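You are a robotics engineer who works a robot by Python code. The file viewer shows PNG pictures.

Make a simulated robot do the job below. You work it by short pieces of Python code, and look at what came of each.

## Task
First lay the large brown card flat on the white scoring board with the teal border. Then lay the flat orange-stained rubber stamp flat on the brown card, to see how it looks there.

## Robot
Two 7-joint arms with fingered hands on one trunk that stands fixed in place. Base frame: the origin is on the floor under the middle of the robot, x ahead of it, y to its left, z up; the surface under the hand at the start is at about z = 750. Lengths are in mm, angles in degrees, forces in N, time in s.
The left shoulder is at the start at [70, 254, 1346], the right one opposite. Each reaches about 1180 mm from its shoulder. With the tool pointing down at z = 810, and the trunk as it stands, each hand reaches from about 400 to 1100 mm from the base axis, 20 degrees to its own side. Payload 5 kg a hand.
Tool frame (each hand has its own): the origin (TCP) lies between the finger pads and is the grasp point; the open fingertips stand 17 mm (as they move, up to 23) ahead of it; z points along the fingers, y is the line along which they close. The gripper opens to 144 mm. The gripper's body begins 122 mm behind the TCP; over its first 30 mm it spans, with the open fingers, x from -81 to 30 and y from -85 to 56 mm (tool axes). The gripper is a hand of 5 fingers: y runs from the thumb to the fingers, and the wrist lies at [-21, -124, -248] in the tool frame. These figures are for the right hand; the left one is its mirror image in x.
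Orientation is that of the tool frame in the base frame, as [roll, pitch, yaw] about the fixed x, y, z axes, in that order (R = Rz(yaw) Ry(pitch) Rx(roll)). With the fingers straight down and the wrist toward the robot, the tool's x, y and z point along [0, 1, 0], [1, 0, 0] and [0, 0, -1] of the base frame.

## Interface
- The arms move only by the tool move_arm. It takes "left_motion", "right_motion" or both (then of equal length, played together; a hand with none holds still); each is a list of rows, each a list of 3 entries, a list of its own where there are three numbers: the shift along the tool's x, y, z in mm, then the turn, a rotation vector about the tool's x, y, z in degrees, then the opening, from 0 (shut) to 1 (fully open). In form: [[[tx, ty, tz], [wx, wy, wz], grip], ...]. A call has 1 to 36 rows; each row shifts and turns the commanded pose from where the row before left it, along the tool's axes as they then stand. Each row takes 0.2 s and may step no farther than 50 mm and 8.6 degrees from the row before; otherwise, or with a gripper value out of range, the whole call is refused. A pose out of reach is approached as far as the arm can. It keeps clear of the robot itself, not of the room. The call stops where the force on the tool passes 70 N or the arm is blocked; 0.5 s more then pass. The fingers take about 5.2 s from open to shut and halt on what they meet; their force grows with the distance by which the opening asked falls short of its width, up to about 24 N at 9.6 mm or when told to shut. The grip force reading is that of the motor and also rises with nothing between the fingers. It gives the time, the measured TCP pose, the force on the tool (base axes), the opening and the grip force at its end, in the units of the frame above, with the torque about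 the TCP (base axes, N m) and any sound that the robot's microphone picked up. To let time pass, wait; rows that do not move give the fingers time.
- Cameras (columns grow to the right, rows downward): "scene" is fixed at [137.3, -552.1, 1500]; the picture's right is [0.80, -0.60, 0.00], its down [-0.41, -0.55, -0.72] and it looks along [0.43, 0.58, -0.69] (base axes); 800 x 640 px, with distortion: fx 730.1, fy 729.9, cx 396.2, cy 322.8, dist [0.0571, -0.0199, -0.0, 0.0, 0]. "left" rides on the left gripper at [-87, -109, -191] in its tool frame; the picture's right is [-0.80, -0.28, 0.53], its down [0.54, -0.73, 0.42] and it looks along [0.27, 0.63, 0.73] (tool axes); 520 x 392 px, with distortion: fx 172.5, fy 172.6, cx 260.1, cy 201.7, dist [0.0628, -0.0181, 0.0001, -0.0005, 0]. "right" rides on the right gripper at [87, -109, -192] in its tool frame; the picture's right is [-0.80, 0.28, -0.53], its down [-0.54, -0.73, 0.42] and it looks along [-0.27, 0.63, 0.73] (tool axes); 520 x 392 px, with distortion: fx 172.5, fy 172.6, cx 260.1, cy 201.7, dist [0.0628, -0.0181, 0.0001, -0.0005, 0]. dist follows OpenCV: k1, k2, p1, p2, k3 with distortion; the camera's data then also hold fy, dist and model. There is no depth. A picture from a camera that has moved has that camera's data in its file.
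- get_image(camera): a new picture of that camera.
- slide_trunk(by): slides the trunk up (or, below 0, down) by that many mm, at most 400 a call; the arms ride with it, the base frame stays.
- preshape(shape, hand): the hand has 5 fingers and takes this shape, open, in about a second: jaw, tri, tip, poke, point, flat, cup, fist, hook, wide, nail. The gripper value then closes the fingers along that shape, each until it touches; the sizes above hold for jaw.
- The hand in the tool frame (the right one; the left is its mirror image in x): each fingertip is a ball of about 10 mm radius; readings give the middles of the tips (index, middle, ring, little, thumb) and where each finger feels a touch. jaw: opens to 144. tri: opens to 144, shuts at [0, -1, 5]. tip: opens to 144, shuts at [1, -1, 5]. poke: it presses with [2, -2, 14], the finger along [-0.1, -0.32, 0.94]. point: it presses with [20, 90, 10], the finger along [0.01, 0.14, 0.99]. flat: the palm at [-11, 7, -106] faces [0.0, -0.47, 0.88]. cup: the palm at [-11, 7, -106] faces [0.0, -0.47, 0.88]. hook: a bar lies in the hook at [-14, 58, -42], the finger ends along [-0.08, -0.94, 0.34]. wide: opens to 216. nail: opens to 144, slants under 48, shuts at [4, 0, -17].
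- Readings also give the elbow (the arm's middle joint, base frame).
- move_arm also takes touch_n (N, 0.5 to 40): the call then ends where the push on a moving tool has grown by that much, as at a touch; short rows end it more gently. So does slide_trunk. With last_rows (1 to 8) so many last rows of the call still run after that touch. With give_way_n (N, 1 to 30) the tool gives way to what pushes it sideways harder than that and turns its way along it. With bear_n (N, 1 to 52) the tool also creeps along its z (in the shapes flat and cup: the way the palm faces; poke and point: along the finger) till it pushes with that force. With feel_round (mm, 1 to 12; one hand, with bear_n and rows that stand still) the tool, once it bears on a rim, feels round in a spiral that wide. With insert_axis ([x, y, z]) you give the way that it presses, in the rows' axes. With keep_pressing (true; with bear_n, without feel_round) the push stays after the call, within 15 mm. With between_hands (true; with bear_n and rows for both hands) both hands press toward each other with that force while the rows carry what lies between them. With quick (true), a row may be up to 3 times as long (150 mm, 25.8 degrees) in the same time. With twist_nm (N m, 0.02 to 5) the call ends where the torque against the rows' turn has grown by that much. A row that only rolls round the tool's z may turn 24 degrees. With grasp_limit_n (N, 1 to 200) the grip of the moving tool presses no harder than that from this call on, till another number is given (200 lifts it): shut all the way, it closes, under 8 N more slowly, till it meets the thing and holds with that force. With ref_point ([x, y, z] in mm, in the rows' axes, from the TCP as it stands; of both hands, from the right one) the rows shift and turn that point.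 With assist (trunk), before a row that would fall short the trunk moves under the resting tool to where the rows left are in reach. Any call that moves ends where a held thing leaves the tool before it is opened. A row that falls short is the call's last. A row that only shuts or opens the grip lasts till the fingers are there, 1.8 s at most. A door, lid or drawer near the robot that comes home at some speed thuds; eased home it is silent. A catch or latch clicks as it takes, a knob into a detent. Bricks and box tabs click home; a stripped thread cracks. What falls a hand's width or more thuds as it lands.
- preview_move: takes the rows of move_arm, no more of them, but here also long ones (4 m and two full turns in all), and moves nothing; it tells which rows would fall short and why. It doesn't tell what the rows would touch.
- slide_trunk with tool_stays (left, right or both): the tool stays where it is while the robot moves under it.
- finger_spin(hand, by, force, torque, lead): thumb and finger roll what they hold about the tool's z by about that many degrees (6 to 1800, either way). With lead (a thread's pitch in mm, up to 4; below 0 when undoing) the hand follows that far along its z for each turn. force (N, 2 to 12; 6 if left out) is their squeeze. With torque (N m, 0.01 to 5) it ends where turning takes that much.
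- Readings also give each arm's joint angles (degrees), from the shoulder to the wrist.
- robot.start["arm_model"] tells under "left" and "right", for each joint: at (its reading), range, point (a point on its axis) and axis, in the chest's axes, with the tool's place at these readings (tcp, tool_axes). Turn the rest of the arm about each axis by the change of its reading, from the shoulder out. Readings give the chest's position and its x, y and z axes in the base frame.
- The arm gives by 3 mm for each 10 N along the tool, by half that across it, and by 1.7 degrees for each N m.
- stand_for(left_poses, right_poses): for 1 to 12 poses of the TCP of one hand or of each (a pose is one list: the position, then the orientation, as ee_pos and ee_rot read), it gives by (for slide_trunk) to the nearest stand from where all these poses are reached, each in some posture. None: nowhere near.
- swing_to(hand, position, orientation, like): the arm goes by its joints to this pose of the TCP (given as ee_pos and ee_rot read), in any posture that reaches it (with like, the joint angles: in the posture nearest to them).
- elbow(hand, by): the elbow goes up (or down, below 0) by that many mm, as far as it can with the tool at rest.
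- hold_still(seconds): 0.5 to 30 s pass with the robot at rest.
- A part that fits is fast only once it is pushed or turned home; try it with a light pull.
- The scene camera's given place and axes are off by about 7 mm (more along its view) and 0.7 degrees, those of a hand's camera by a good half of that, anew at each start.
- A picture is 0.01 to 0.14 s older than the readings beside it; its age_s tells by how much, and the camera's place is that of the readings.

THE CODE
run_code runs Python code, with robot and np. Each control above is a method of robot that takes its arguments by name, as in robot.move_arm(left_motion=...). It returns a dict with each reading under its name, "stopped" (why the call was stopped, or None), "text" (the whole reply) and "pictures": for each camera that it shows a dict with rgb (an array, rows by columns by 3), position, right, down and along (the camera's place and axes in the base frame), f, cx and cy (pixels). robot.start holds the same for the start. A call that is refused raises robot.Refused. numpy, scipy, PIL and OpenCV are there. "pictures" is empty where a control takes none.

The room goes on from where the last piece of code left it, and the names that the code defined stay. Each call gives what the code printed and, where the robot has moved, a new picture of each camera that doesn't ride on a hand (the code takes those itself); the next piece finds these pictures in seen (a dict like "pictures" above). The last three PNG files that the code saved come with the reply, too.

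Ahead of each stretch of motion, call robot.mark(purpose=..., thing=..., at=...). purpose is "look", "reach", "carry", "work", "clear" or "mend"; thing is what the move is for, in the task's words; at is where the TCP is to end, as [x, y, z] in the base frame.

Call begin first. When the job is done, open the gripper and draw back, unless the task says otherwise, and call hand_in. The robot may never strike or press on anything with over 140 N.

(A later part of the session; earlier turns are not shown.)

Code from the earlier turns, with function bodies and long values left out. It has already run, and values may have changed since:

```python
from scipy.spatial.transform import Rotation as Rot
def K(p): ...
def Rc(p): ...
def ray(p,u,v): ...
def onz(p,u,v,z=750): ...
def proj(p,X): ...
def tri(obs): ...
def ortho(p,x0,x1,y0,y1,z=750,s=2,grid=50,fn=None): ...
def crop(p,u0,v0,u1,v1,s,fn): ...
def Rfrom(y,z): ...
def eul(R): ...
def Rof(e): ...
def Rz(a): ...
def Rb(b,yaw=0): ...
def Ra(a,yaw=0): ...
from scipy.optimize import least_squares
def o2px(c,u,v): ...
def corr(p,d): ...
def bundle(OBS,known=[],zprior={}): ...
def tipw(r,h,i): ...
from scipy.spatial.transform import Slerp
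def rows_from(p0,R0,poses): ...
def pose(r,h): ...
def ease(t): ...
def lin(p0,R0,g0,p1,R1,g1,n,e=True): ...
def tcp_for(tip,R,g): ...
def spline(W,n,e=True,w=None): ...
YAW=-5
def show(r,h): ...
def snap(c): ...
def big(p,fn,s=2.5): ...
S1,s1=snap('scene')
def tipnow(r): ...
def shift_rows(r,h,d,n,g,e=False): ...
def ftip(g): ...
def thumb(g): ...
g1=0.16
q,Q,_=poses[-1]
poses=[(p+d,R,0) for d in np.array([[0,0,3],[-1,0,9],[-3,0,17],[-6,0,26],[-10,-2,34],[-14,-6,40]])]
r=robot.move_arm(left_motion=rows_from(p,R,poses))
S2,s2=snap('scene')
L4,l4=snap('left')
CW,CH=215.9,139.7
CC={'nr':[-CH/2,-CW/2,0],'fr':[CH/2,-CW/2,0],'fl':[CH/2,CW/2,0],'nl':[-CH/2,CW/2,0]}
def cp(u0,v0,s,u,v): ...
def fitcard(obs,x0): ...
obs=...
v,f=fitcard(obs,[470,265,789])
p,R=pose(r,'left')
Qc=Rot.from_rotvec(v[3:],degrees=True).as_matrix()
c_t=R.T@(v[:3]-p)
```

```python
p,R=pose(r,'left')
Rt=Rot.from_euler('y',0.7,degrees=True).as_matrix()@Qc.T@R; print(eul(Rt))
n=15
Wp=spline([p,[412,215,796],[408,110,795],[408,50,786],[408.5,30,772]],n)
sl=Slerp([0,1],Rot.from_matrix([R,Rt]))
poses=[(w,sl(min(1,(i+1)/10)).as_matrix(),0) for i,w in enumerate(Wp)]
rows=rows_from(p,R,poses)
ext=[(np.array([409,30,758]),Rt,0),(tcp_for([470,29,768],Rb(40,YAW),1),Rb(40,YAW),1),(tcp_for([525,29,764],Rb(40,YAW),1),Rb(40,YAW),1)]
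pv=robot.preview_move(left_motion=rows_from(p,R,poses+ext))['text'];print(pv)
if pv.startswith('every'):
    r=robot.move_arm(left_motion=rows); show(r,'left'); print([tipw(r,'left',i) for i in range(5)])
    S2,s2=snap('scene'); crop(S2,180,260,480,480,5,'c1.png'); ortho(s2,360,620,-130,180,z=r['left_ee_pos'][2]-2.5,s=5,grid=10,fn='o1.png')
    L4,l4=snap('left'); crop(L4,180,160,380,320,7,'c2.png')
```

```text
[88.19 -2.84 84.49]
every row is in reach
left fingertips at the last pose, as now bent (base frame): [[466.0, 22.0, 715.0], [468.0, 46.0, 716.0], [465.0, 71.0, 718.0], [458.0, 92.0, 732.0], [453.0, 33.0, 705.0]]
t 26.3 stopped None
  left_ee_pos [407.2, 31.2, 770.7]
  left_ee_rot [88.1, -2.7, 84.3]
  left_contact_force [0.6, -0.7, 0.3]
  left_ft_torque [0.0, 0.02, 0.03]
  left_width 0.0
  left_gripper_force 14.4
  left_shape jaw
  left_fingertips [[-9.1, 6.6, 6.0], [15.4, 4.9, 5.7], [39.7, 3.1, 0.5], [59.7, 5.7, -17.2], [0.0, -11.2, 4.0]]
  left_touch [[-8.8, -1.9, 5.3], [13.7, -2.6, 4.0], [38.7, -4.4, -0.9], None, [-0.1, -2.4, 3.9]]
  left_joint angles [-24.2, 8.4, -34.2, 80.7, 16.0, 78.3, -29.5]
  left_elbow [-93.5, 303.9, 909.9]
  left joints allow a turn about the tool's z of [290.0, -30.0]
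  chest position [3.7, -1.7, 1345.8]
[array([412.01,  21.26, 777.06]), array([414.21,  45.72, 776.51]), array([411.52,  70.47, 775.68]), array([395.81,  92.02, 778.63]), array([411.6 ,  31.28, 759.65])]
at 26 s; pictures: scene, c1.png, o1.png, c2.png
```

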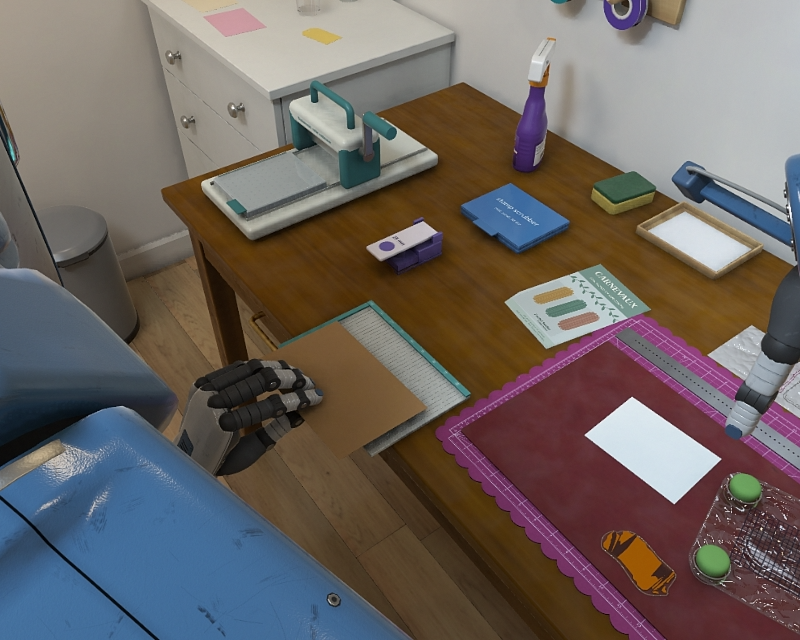

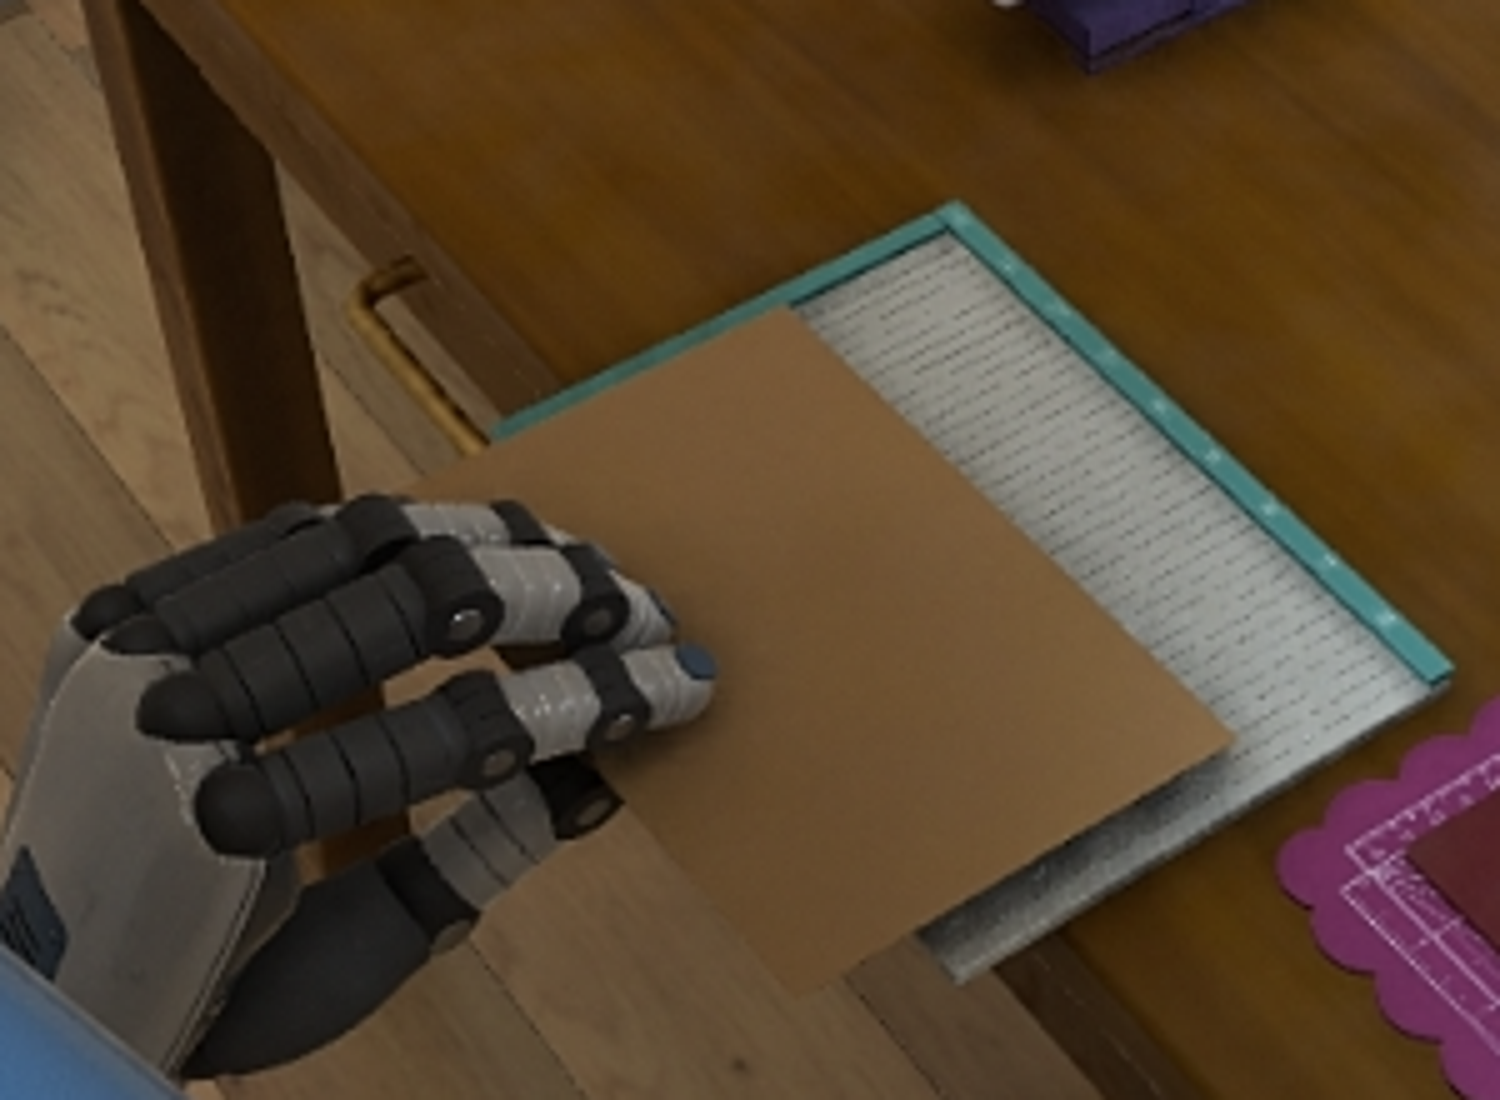

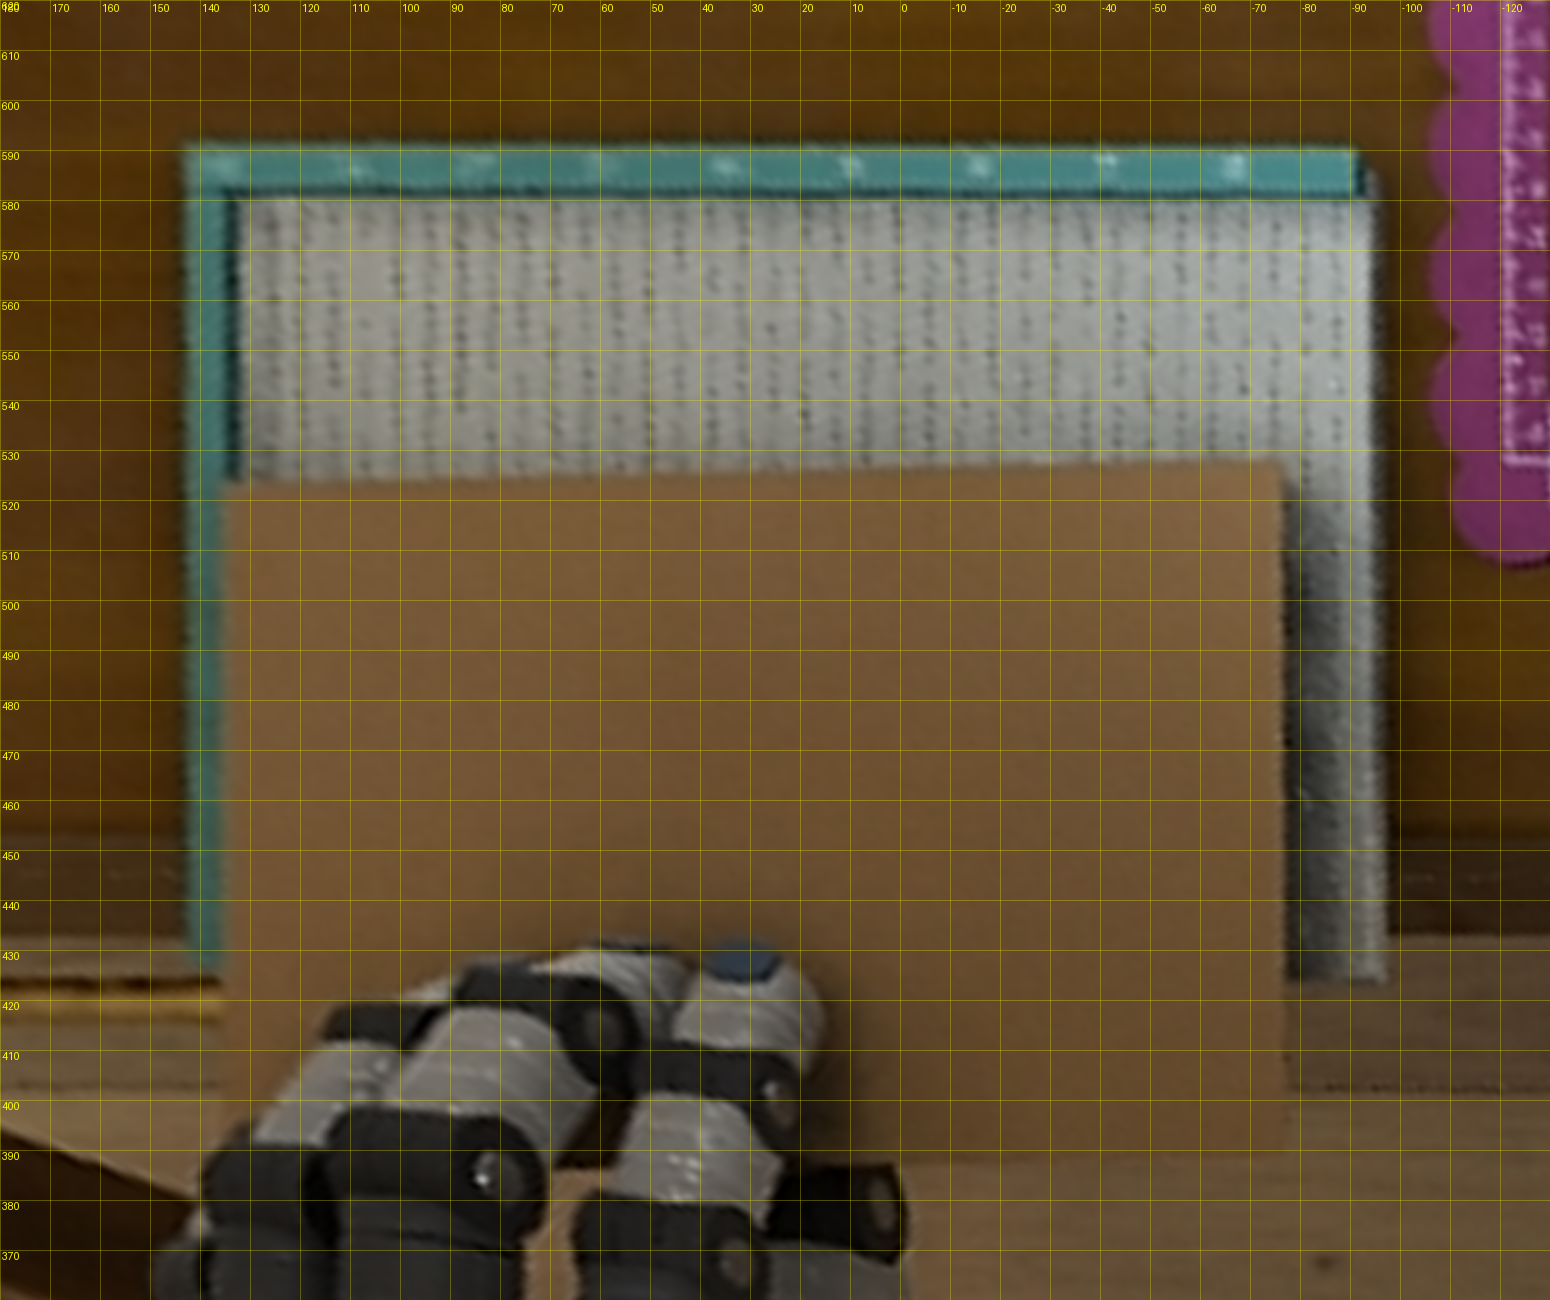

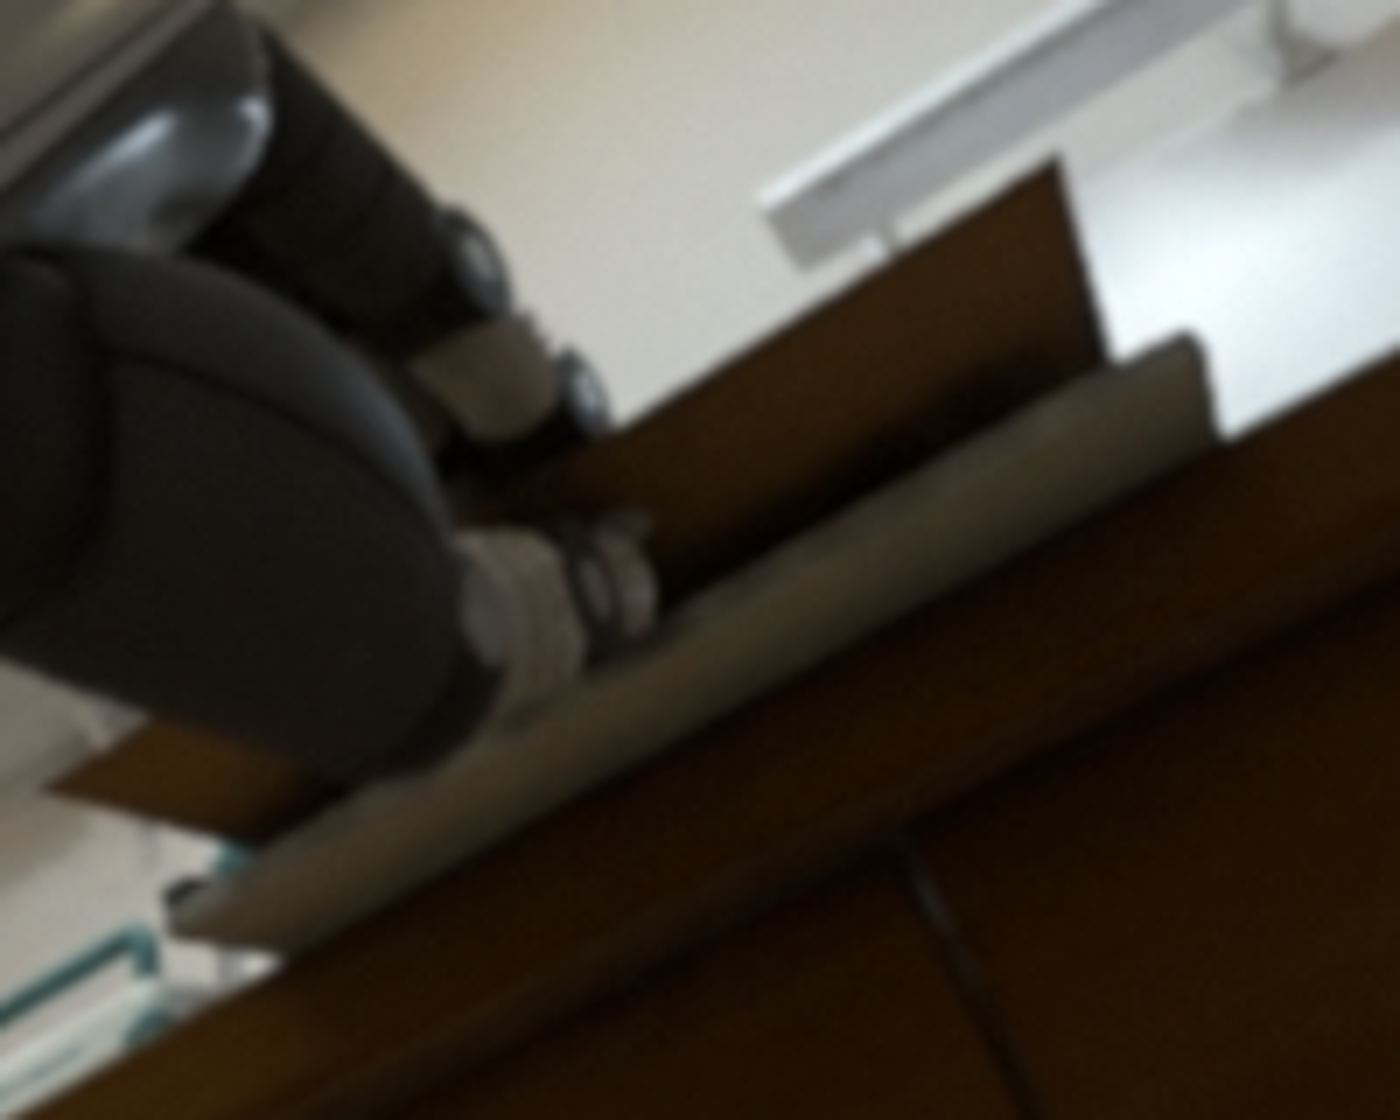

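```python
p,R=pose(r,'left')
R2=Rot.from_euler('xz',[0.9,-0.5],degrees=True).as_matrix()@R
r=robot.move_arm(left_motion=rows_from(p,R,lin(p,R,0,[408.8,30.5,758.0],R2,0,6,False)),touch_n=2.5); show(r,'left'); print([tipw(r,'left',i) for i in range(5)])
S2,s2=snap('scene'); crop(S2,180,260,480,480,5,'c1.png'); ortho(s2,360,620,-130,180,z=755.5,s=5,grid=10,fn='o1.png')
L4,l4=snap('left'); crop(L4,180,160,380,320,7,'c2.png')
```

```text
t 28.0 stopped None
  left_ee_pos [409.7, 30.9, 758.6]
  left_ee_rot [88.1, -3.9, 83.7]
  left_contact_force [0.1, 0.1, 2.0]
  left_ft_torque [0.01, -0.02, 0.0]
  left_width 0.0
  left_gripper_force 13.7
  left_shape jaw
  left_fingertips [[-9.1, 6.6, 6.0], [15.1, 5.0, 4.5], [39.0, 4.5, -0.7], [59.7, 5.7, -17.2], [0.0, -11.2, 4.0]]
  left_touch [[-9.7, -1.0, 6.3], [14.5, -2.1, 4.0], [38.3, -4.0, -0.2], None, [0.1, -2.0, 3.9]]
  left_joint angles [-23.1, 8.4, -34.3, 78.3, 15.4, 79.2, -29.2]
  left_elbow [-86.8, 301.4, 908.0]
  left joints allow a turn about the tool's z of [290.0, -40.0]
  chest position [3.6, -1.6, 1345.9]
[array([414.4 ,  20.78, 764.76]), array([415.62,  45.05, 764.76]), array([413.09,  69.37, 765.72]), array([398.92,  91.66, 767.78]), array([414.13,  31.17, 747.56])]
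at 28 s; pictures: scene, c1.png, o1.png, c2.png
```

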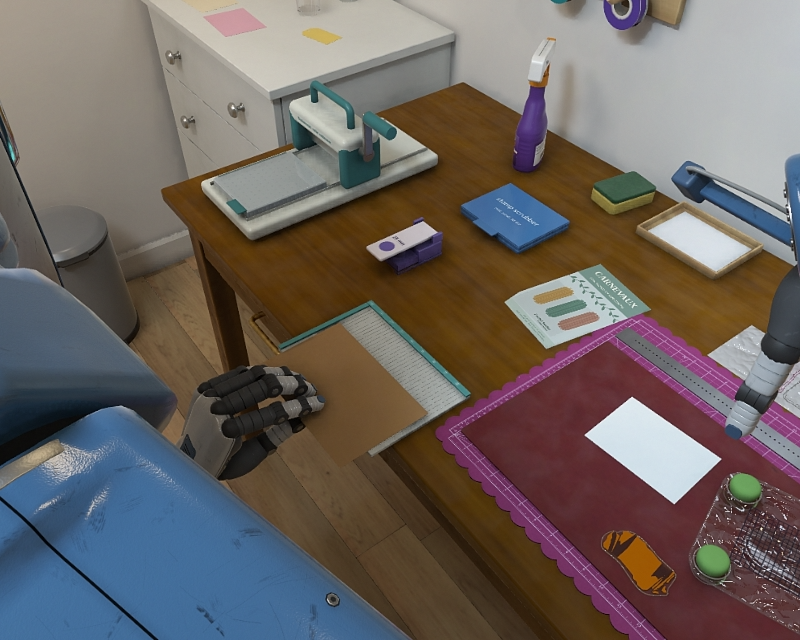

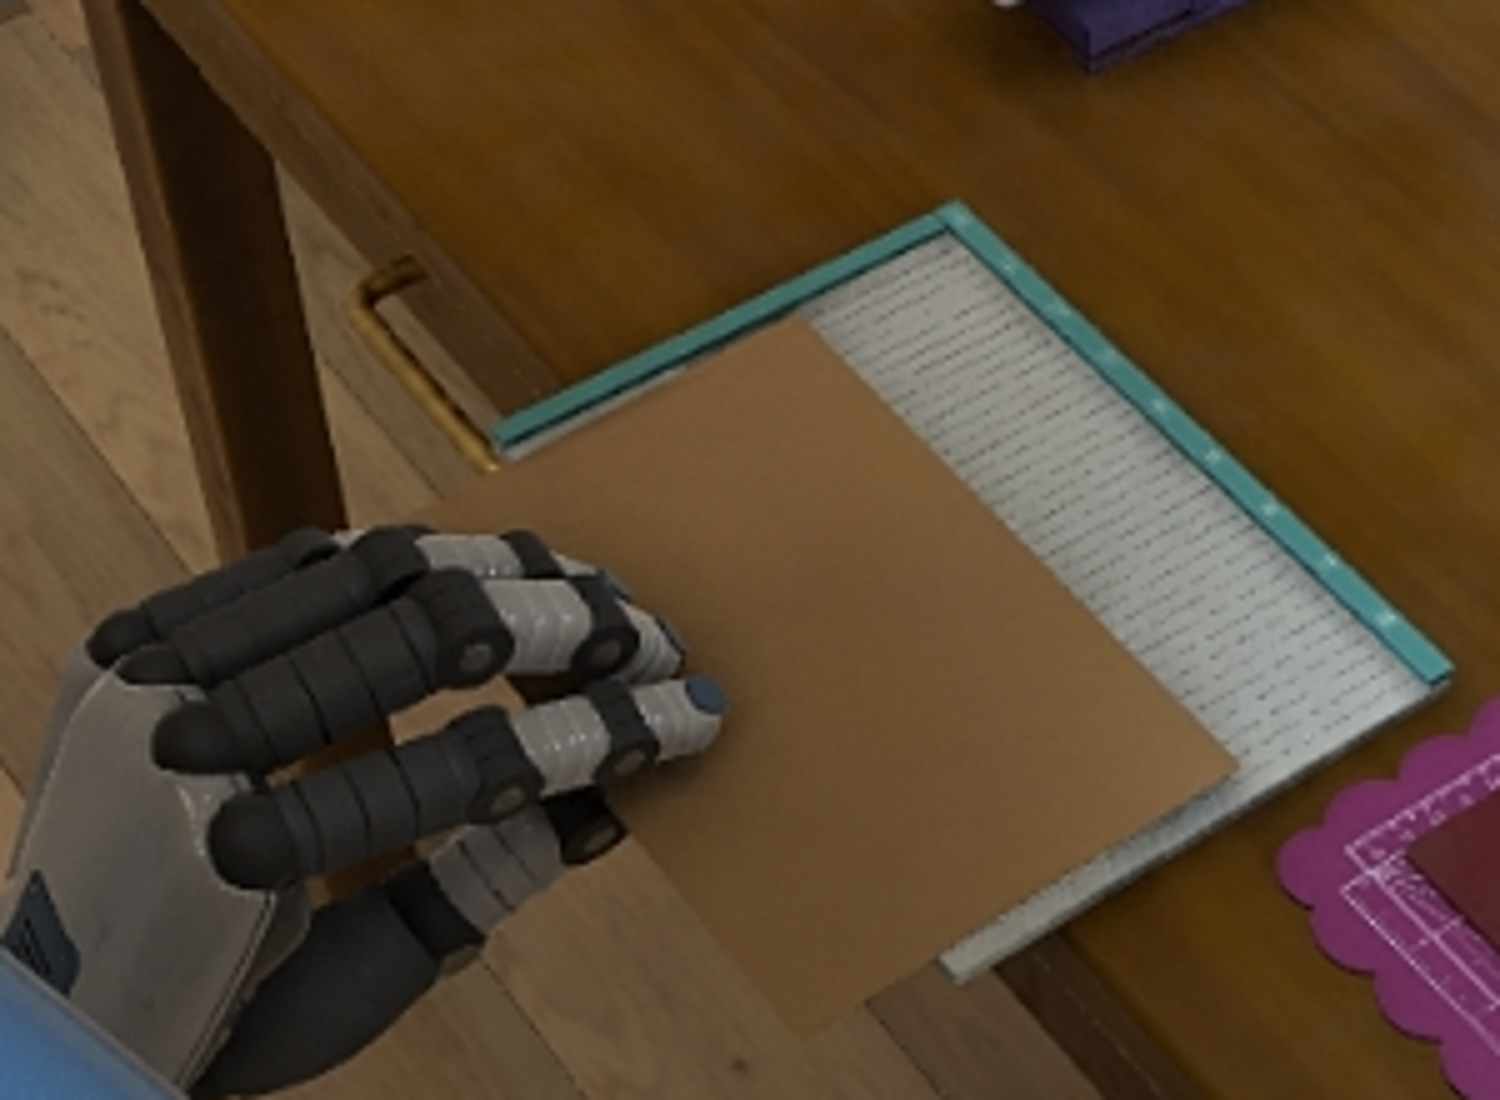

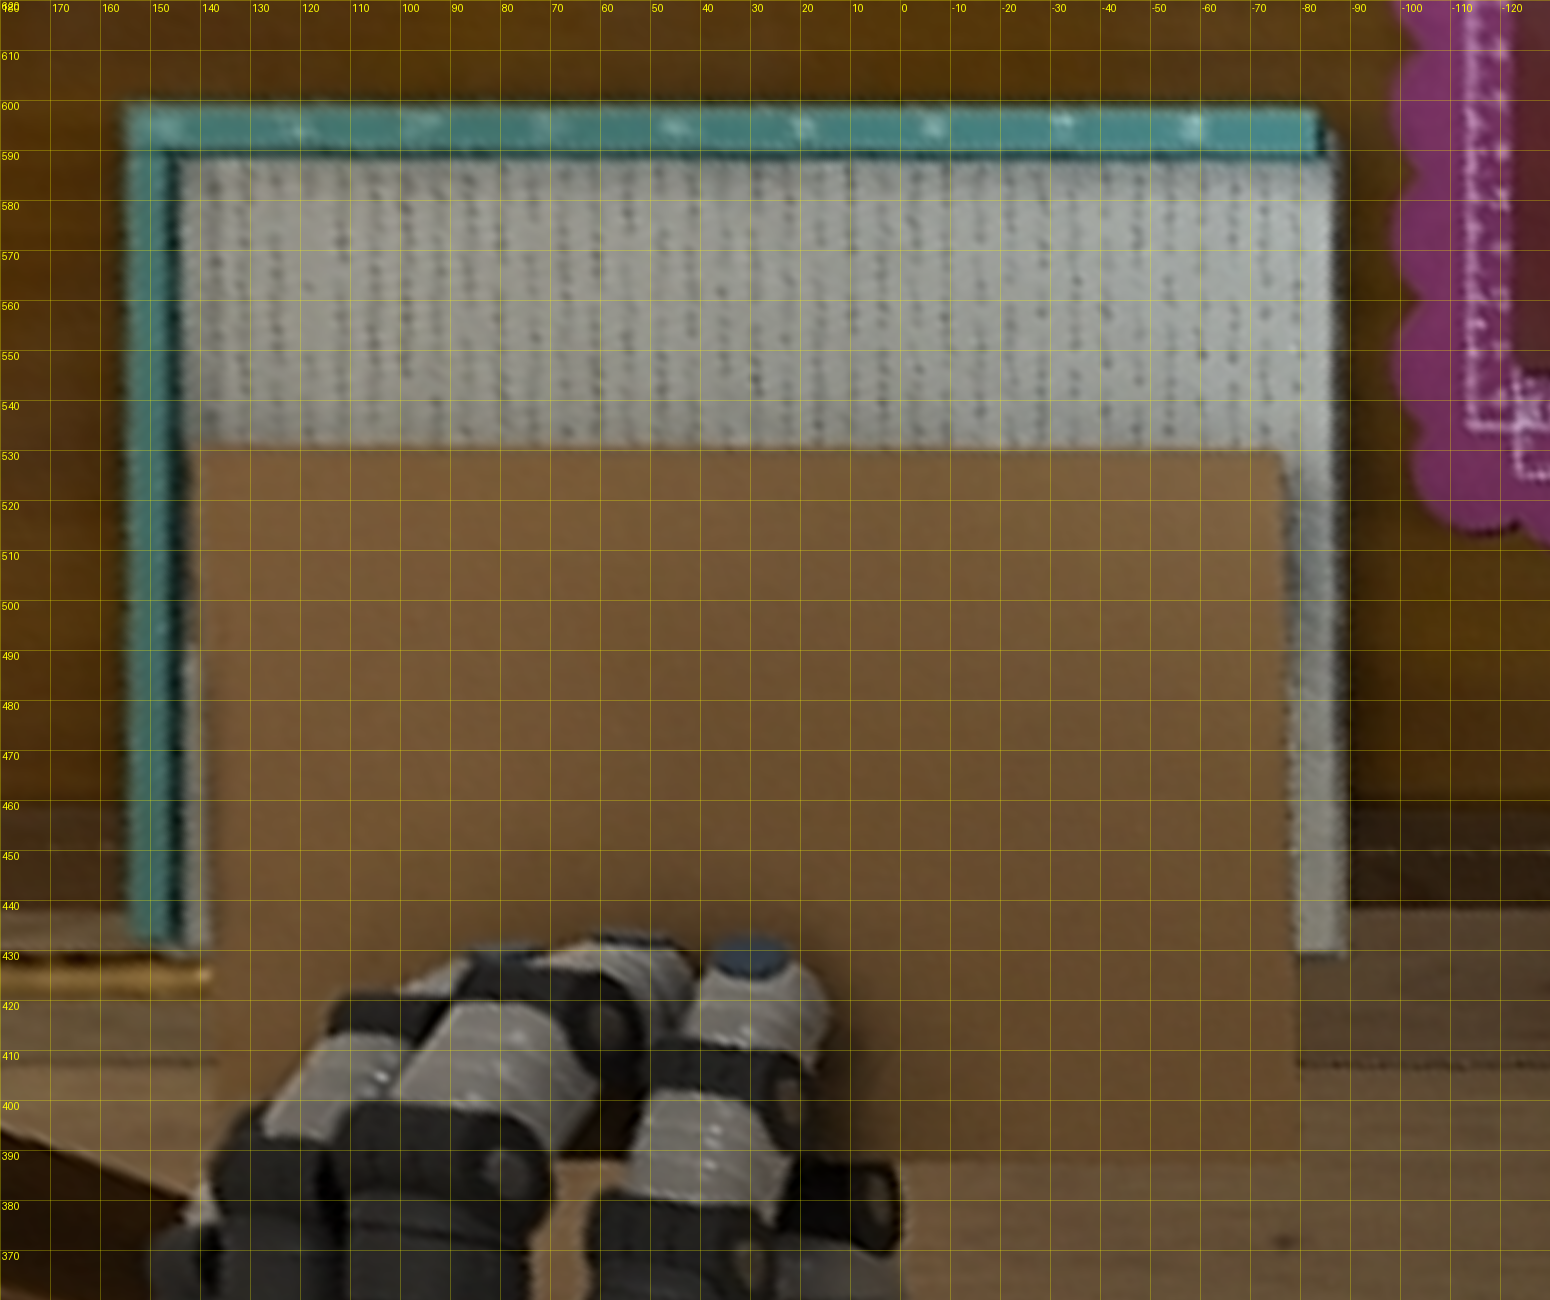

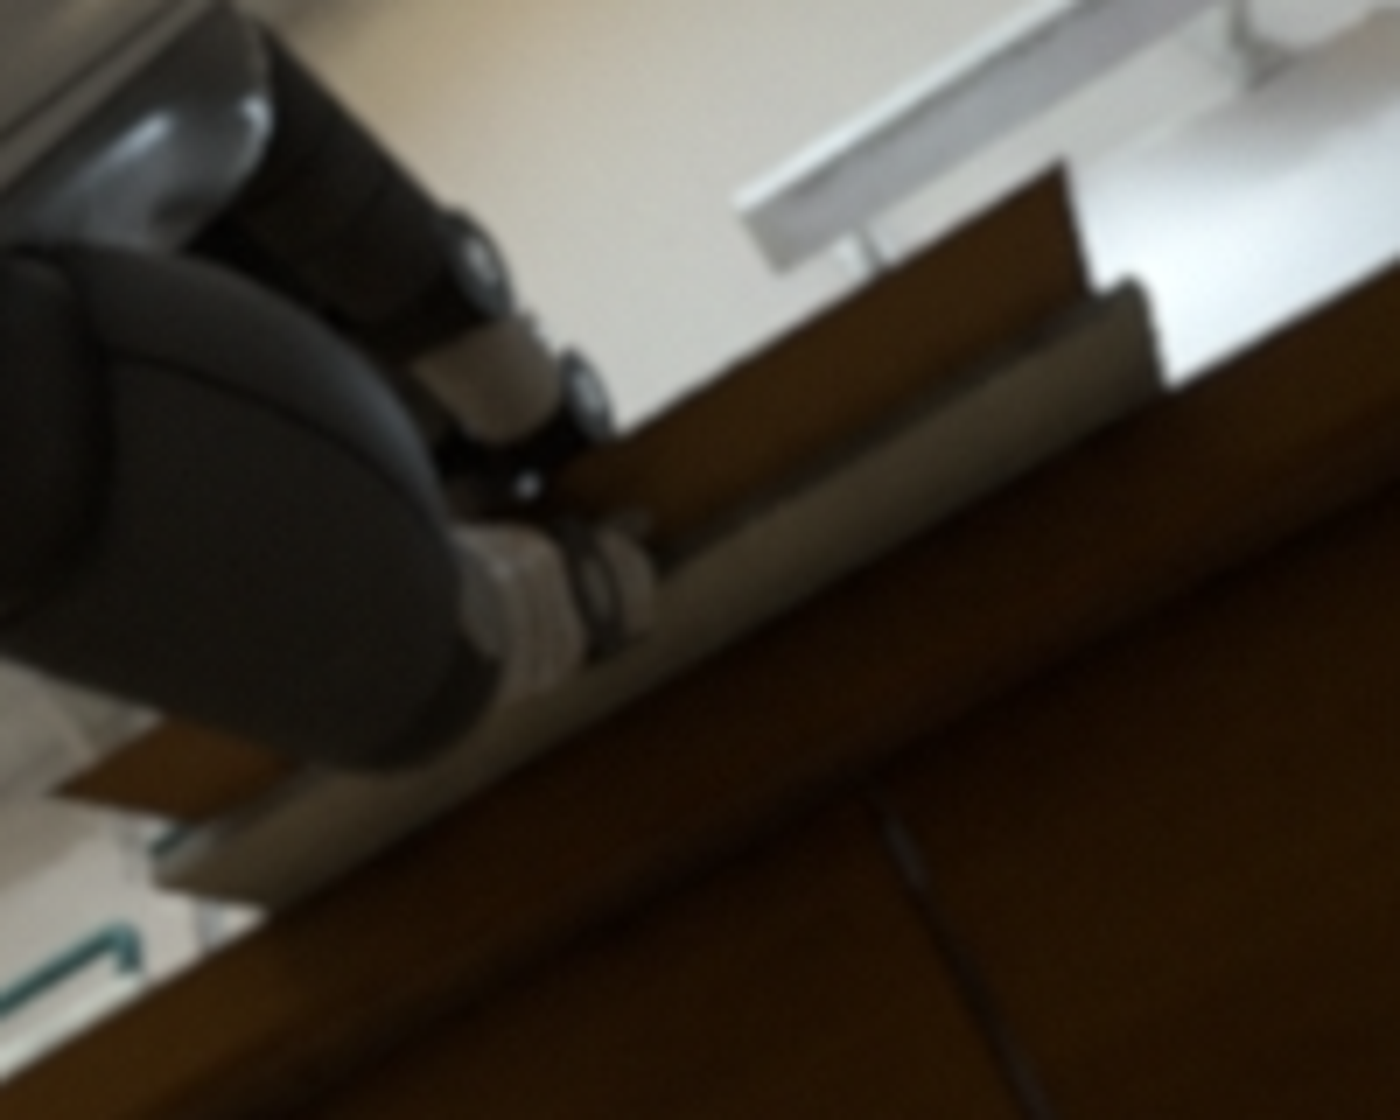

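```python
p,R=pose(r,'left')
robot.mark(purpose='clear',thing='large brown card',at=list(map(float,p+[0,0,1])))
r=robot.move_arm(left_motion=rows_from(p,R,[(p+[0,0,0.8],R,0.04),(p+[0,0,0.8],R,0.16)])); show(r,'left'); print([tipw(r,'left',i) for i in range(5)])
S2,s2=snap('scene'); ortho(s2,360,620,-130,180,z=755.5,s=5,grid=10,fn='o1.png')
```

```text
t 29.8 stopped None
  left_ee_pos [409.6, 30.7, 758.7]
  left_ee_rot [88.2, -3.7, 83.6]
  left_contact_force [0.2, -0.3, -0.5]
  left_ft_torque [0.0, 0.0, 0.05]
  left_width 22.6
  left_gripper_force 0.1
  left_shape jaw
  left_fingertips [[-8.9, 21.7, 6.0], [15.0, 22.9, 5.1], [38.7, 22.2, -0.7], [60.6, 25.3, -16.5], [0.3, -22.2, 4.2]]
  left_joint angles [-23.2, 8.4, -34.3, 78.4, 15.4, 79.0, -29.2]
  left_elbow [-85.5, 300.7, 906.4]
  left joints allow a turn about the tool's z of [290.0, -40.0]
  chest position [3.7, -1.6, 1345.8]
[array([413.73,  19.88, 779.96]), array([415.45,  43.61, 782.67]), array([412.36,  67.81, 783.32]), array([398.98,  91.14, 787.33]), array([414.66,  31.87, 736.71])]
at 30 s; pictures: scene, o1.png
```

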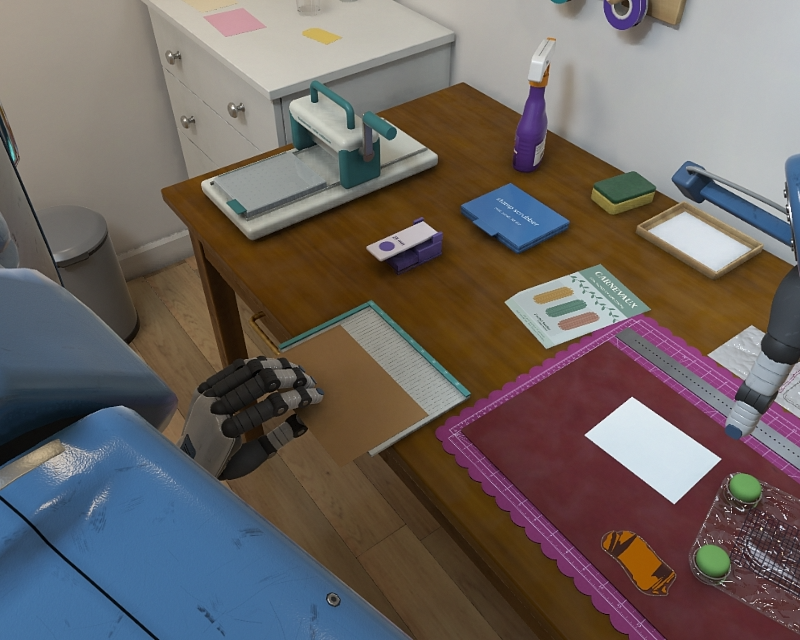

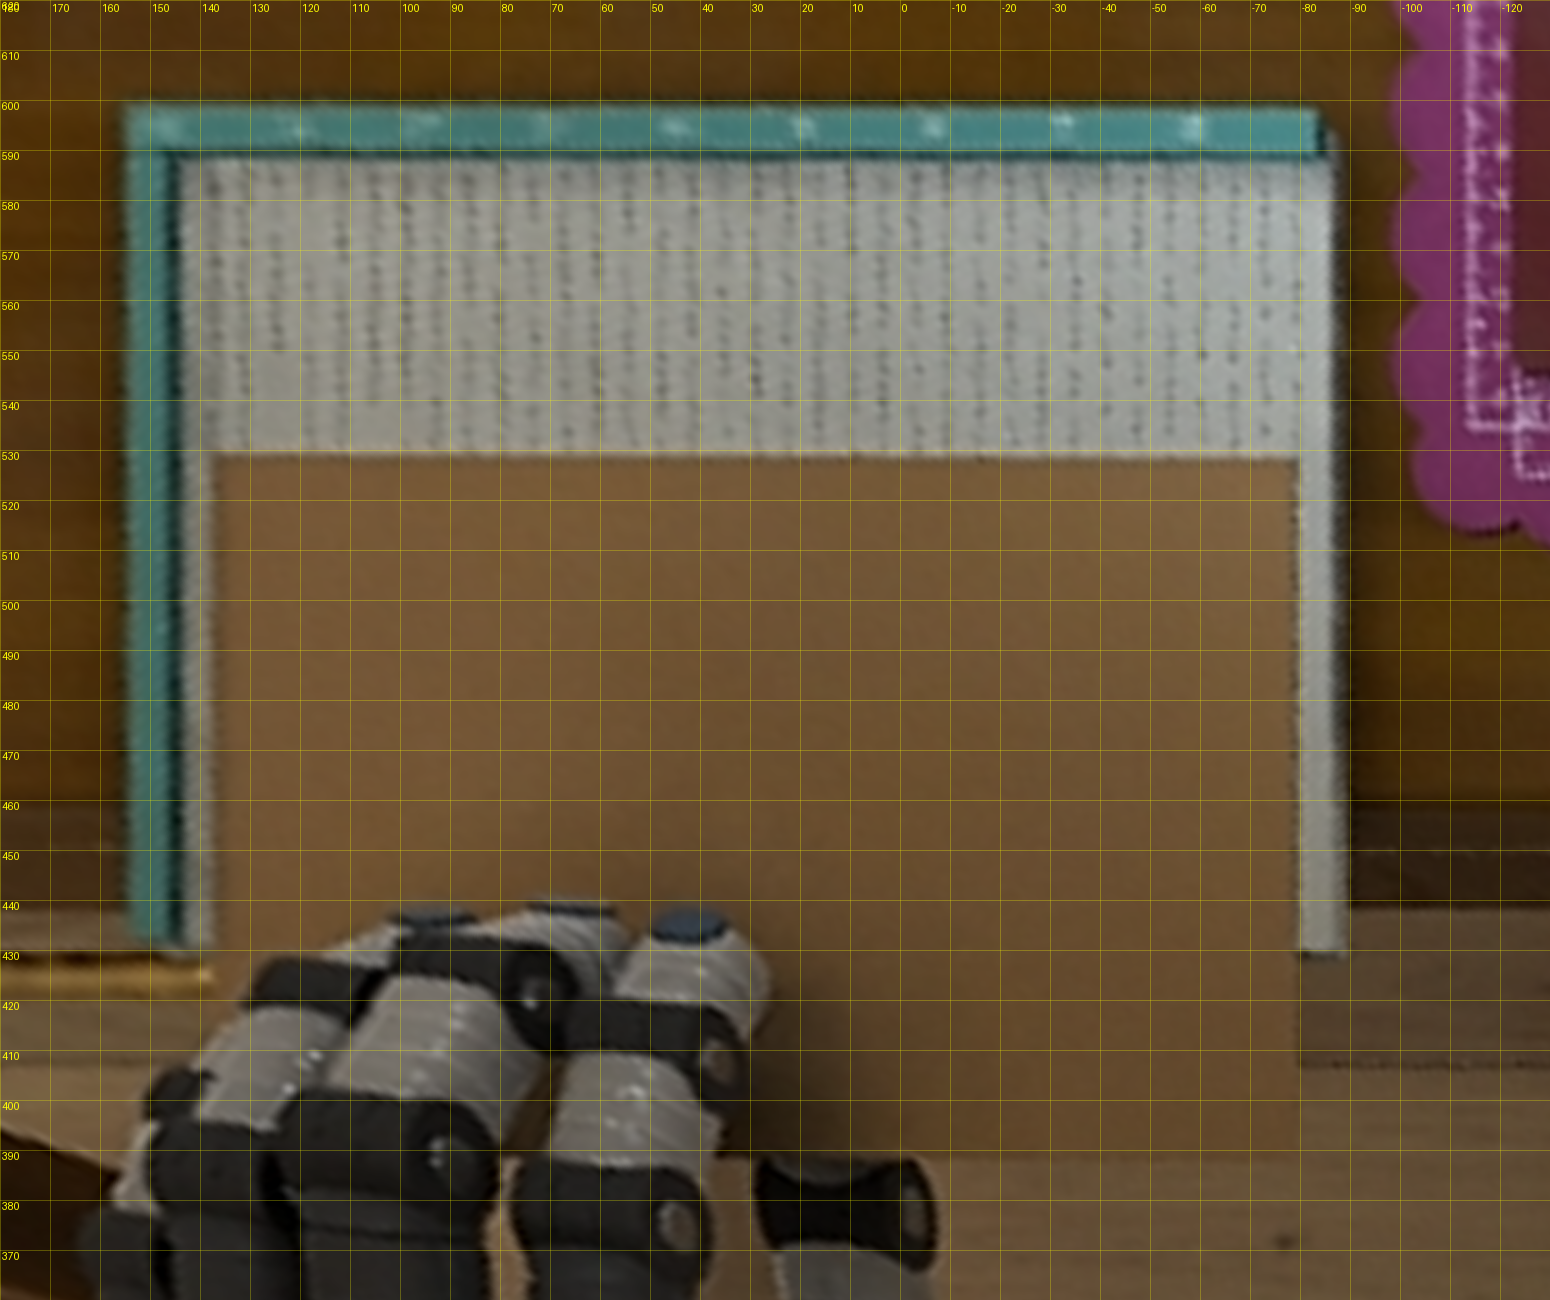

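```python
def ftip(g): return np.array([3.6,10.5+71*g,5.6+8*g*(1-g)])
def thumb(g): return np.array([0,-11-71.6*g,3.7+8*g*(1-g)])
p,R=pose(r,'left'); g0=0.16; g1=0.88; ta=p+R@ftip(g0); t1=np.array([470,29,774.]); Rq=Rb(37,YAW)
sl=Slerp([0,1],Rot.from_matrix([R,Rq])); n=23; poses=[]
for i in range(1,n+1):
    t=i/n; s=0.7*ease(t)+0.3*t; g=g0+(g1-g0)*min(1,i/21)
    tp=ta+(t1-ta)*np.array([s**1.7,s,s**3]); Q=sl(s).as_matrix()
    poses.append((tcp_for(tp,Q,g),Q,g))
for q,Q,g in poses[::2]: print(q+Q@ftip(g),q+Q@thumb(g),round(g,2))
rows=rows_from(p,R,poses)
pv=robot.preview_move(left_motion=rows)['text'];print(pv)
if pv.startswith('every'):
    robot.mark(purpose='reach',thing='large brown card',at=list(map(float,poses[-1][0]+[0,0,-10])))
    r=robot.move_arm(left_motion=rows); show(r,'left'); print([tipw(r,'left',i) for i in range(5)])
    S2,s2=snap('scene'); ortho(s2,360,620,-130,180,z=755.5,s=5,grid=10,fn='o1.png')
    L4,l4=snap('left'); big(l4,'left.png')
```

```text
[415.84  32.13 780.95] [414.65  31.79 731.59] 0.19
[416.4   31.96 780.94] [412.32  32.32 721.96] 0.26
[417.95  31.71 780.92] [408.43  32.85 712.71] 0.33
[420.8   31.4  780.84] [403.11  33.38 704.24] 0.4
[425.11  31.06 780.63] [396.65  33.89 696.98] 0.47
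[430.85  30.69 780.22] [389.37  34.36 691.31] 0.54
[437.75  30.31 779.54] [381.67  34.78 687.4 ] 0.61
[445.39  29.95 778.56] [373.89  35.12 685.17] 0.67
[453.18  29.63 777.34] [366.26  35.42 684.24] 0.74
[460.4   29.35 776.02] [358.81  35.69 683.93] 0.81
[466.27  29.13 774.82] [351.4   36.   683.28] 0.88
[470.  29. 774.] [351.6   35.74 687.06] 0.88
every row is in reach
left fingertips at the last pose, as now bent (base frame): [[428.0, 20.0, 745.0], [429.0, 44.0, 746.0], [429.0, 68.0, 750.0], [423.0, 91.0, 765.0], [393.0, 32.0, 720.0]]
t 35.4 stopped None
  left_ee_pos [408.9, 31.1, 736.8]
  left_ee_rot [143.0, 0.0, 85.0]
  left_contact_force [0.4, 0.6, 0.0]
  left_ft_torque [0.02, 0.0, -0.03]
  left_width 127.1
  left_gripper_force 0.2
  left_shape jaw
  left_fingertips [[-7.7, 73.5, 6.8], [16.5, 73.9, 5.5], [40.8, 73.1, 0.9], [61.4, 74.1, -22.7], [-0.6, -75.4, 4.6]]
  left_joint angles [-38.1, 8.4, -31.2, 118.0, 95.1, 27.1, -102.1]
  left_elbow [-191.5, 303.4, 959.3]
  left joints allow a turn about the tool's z of [80.0, 0.0]
  chest position [3.5, -1.5, 1345.9]
[array([470.78,  17.96, 775.6 ]), array([472.43,  42.1 , 776.88]), array([471.15,  66.61, 780.07]), array([459.6 ,  88.3 , 799.52]), array([351.62,  35.51, 687.75])]
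at 35 s; pictures: scene, o1.png, left.png
```

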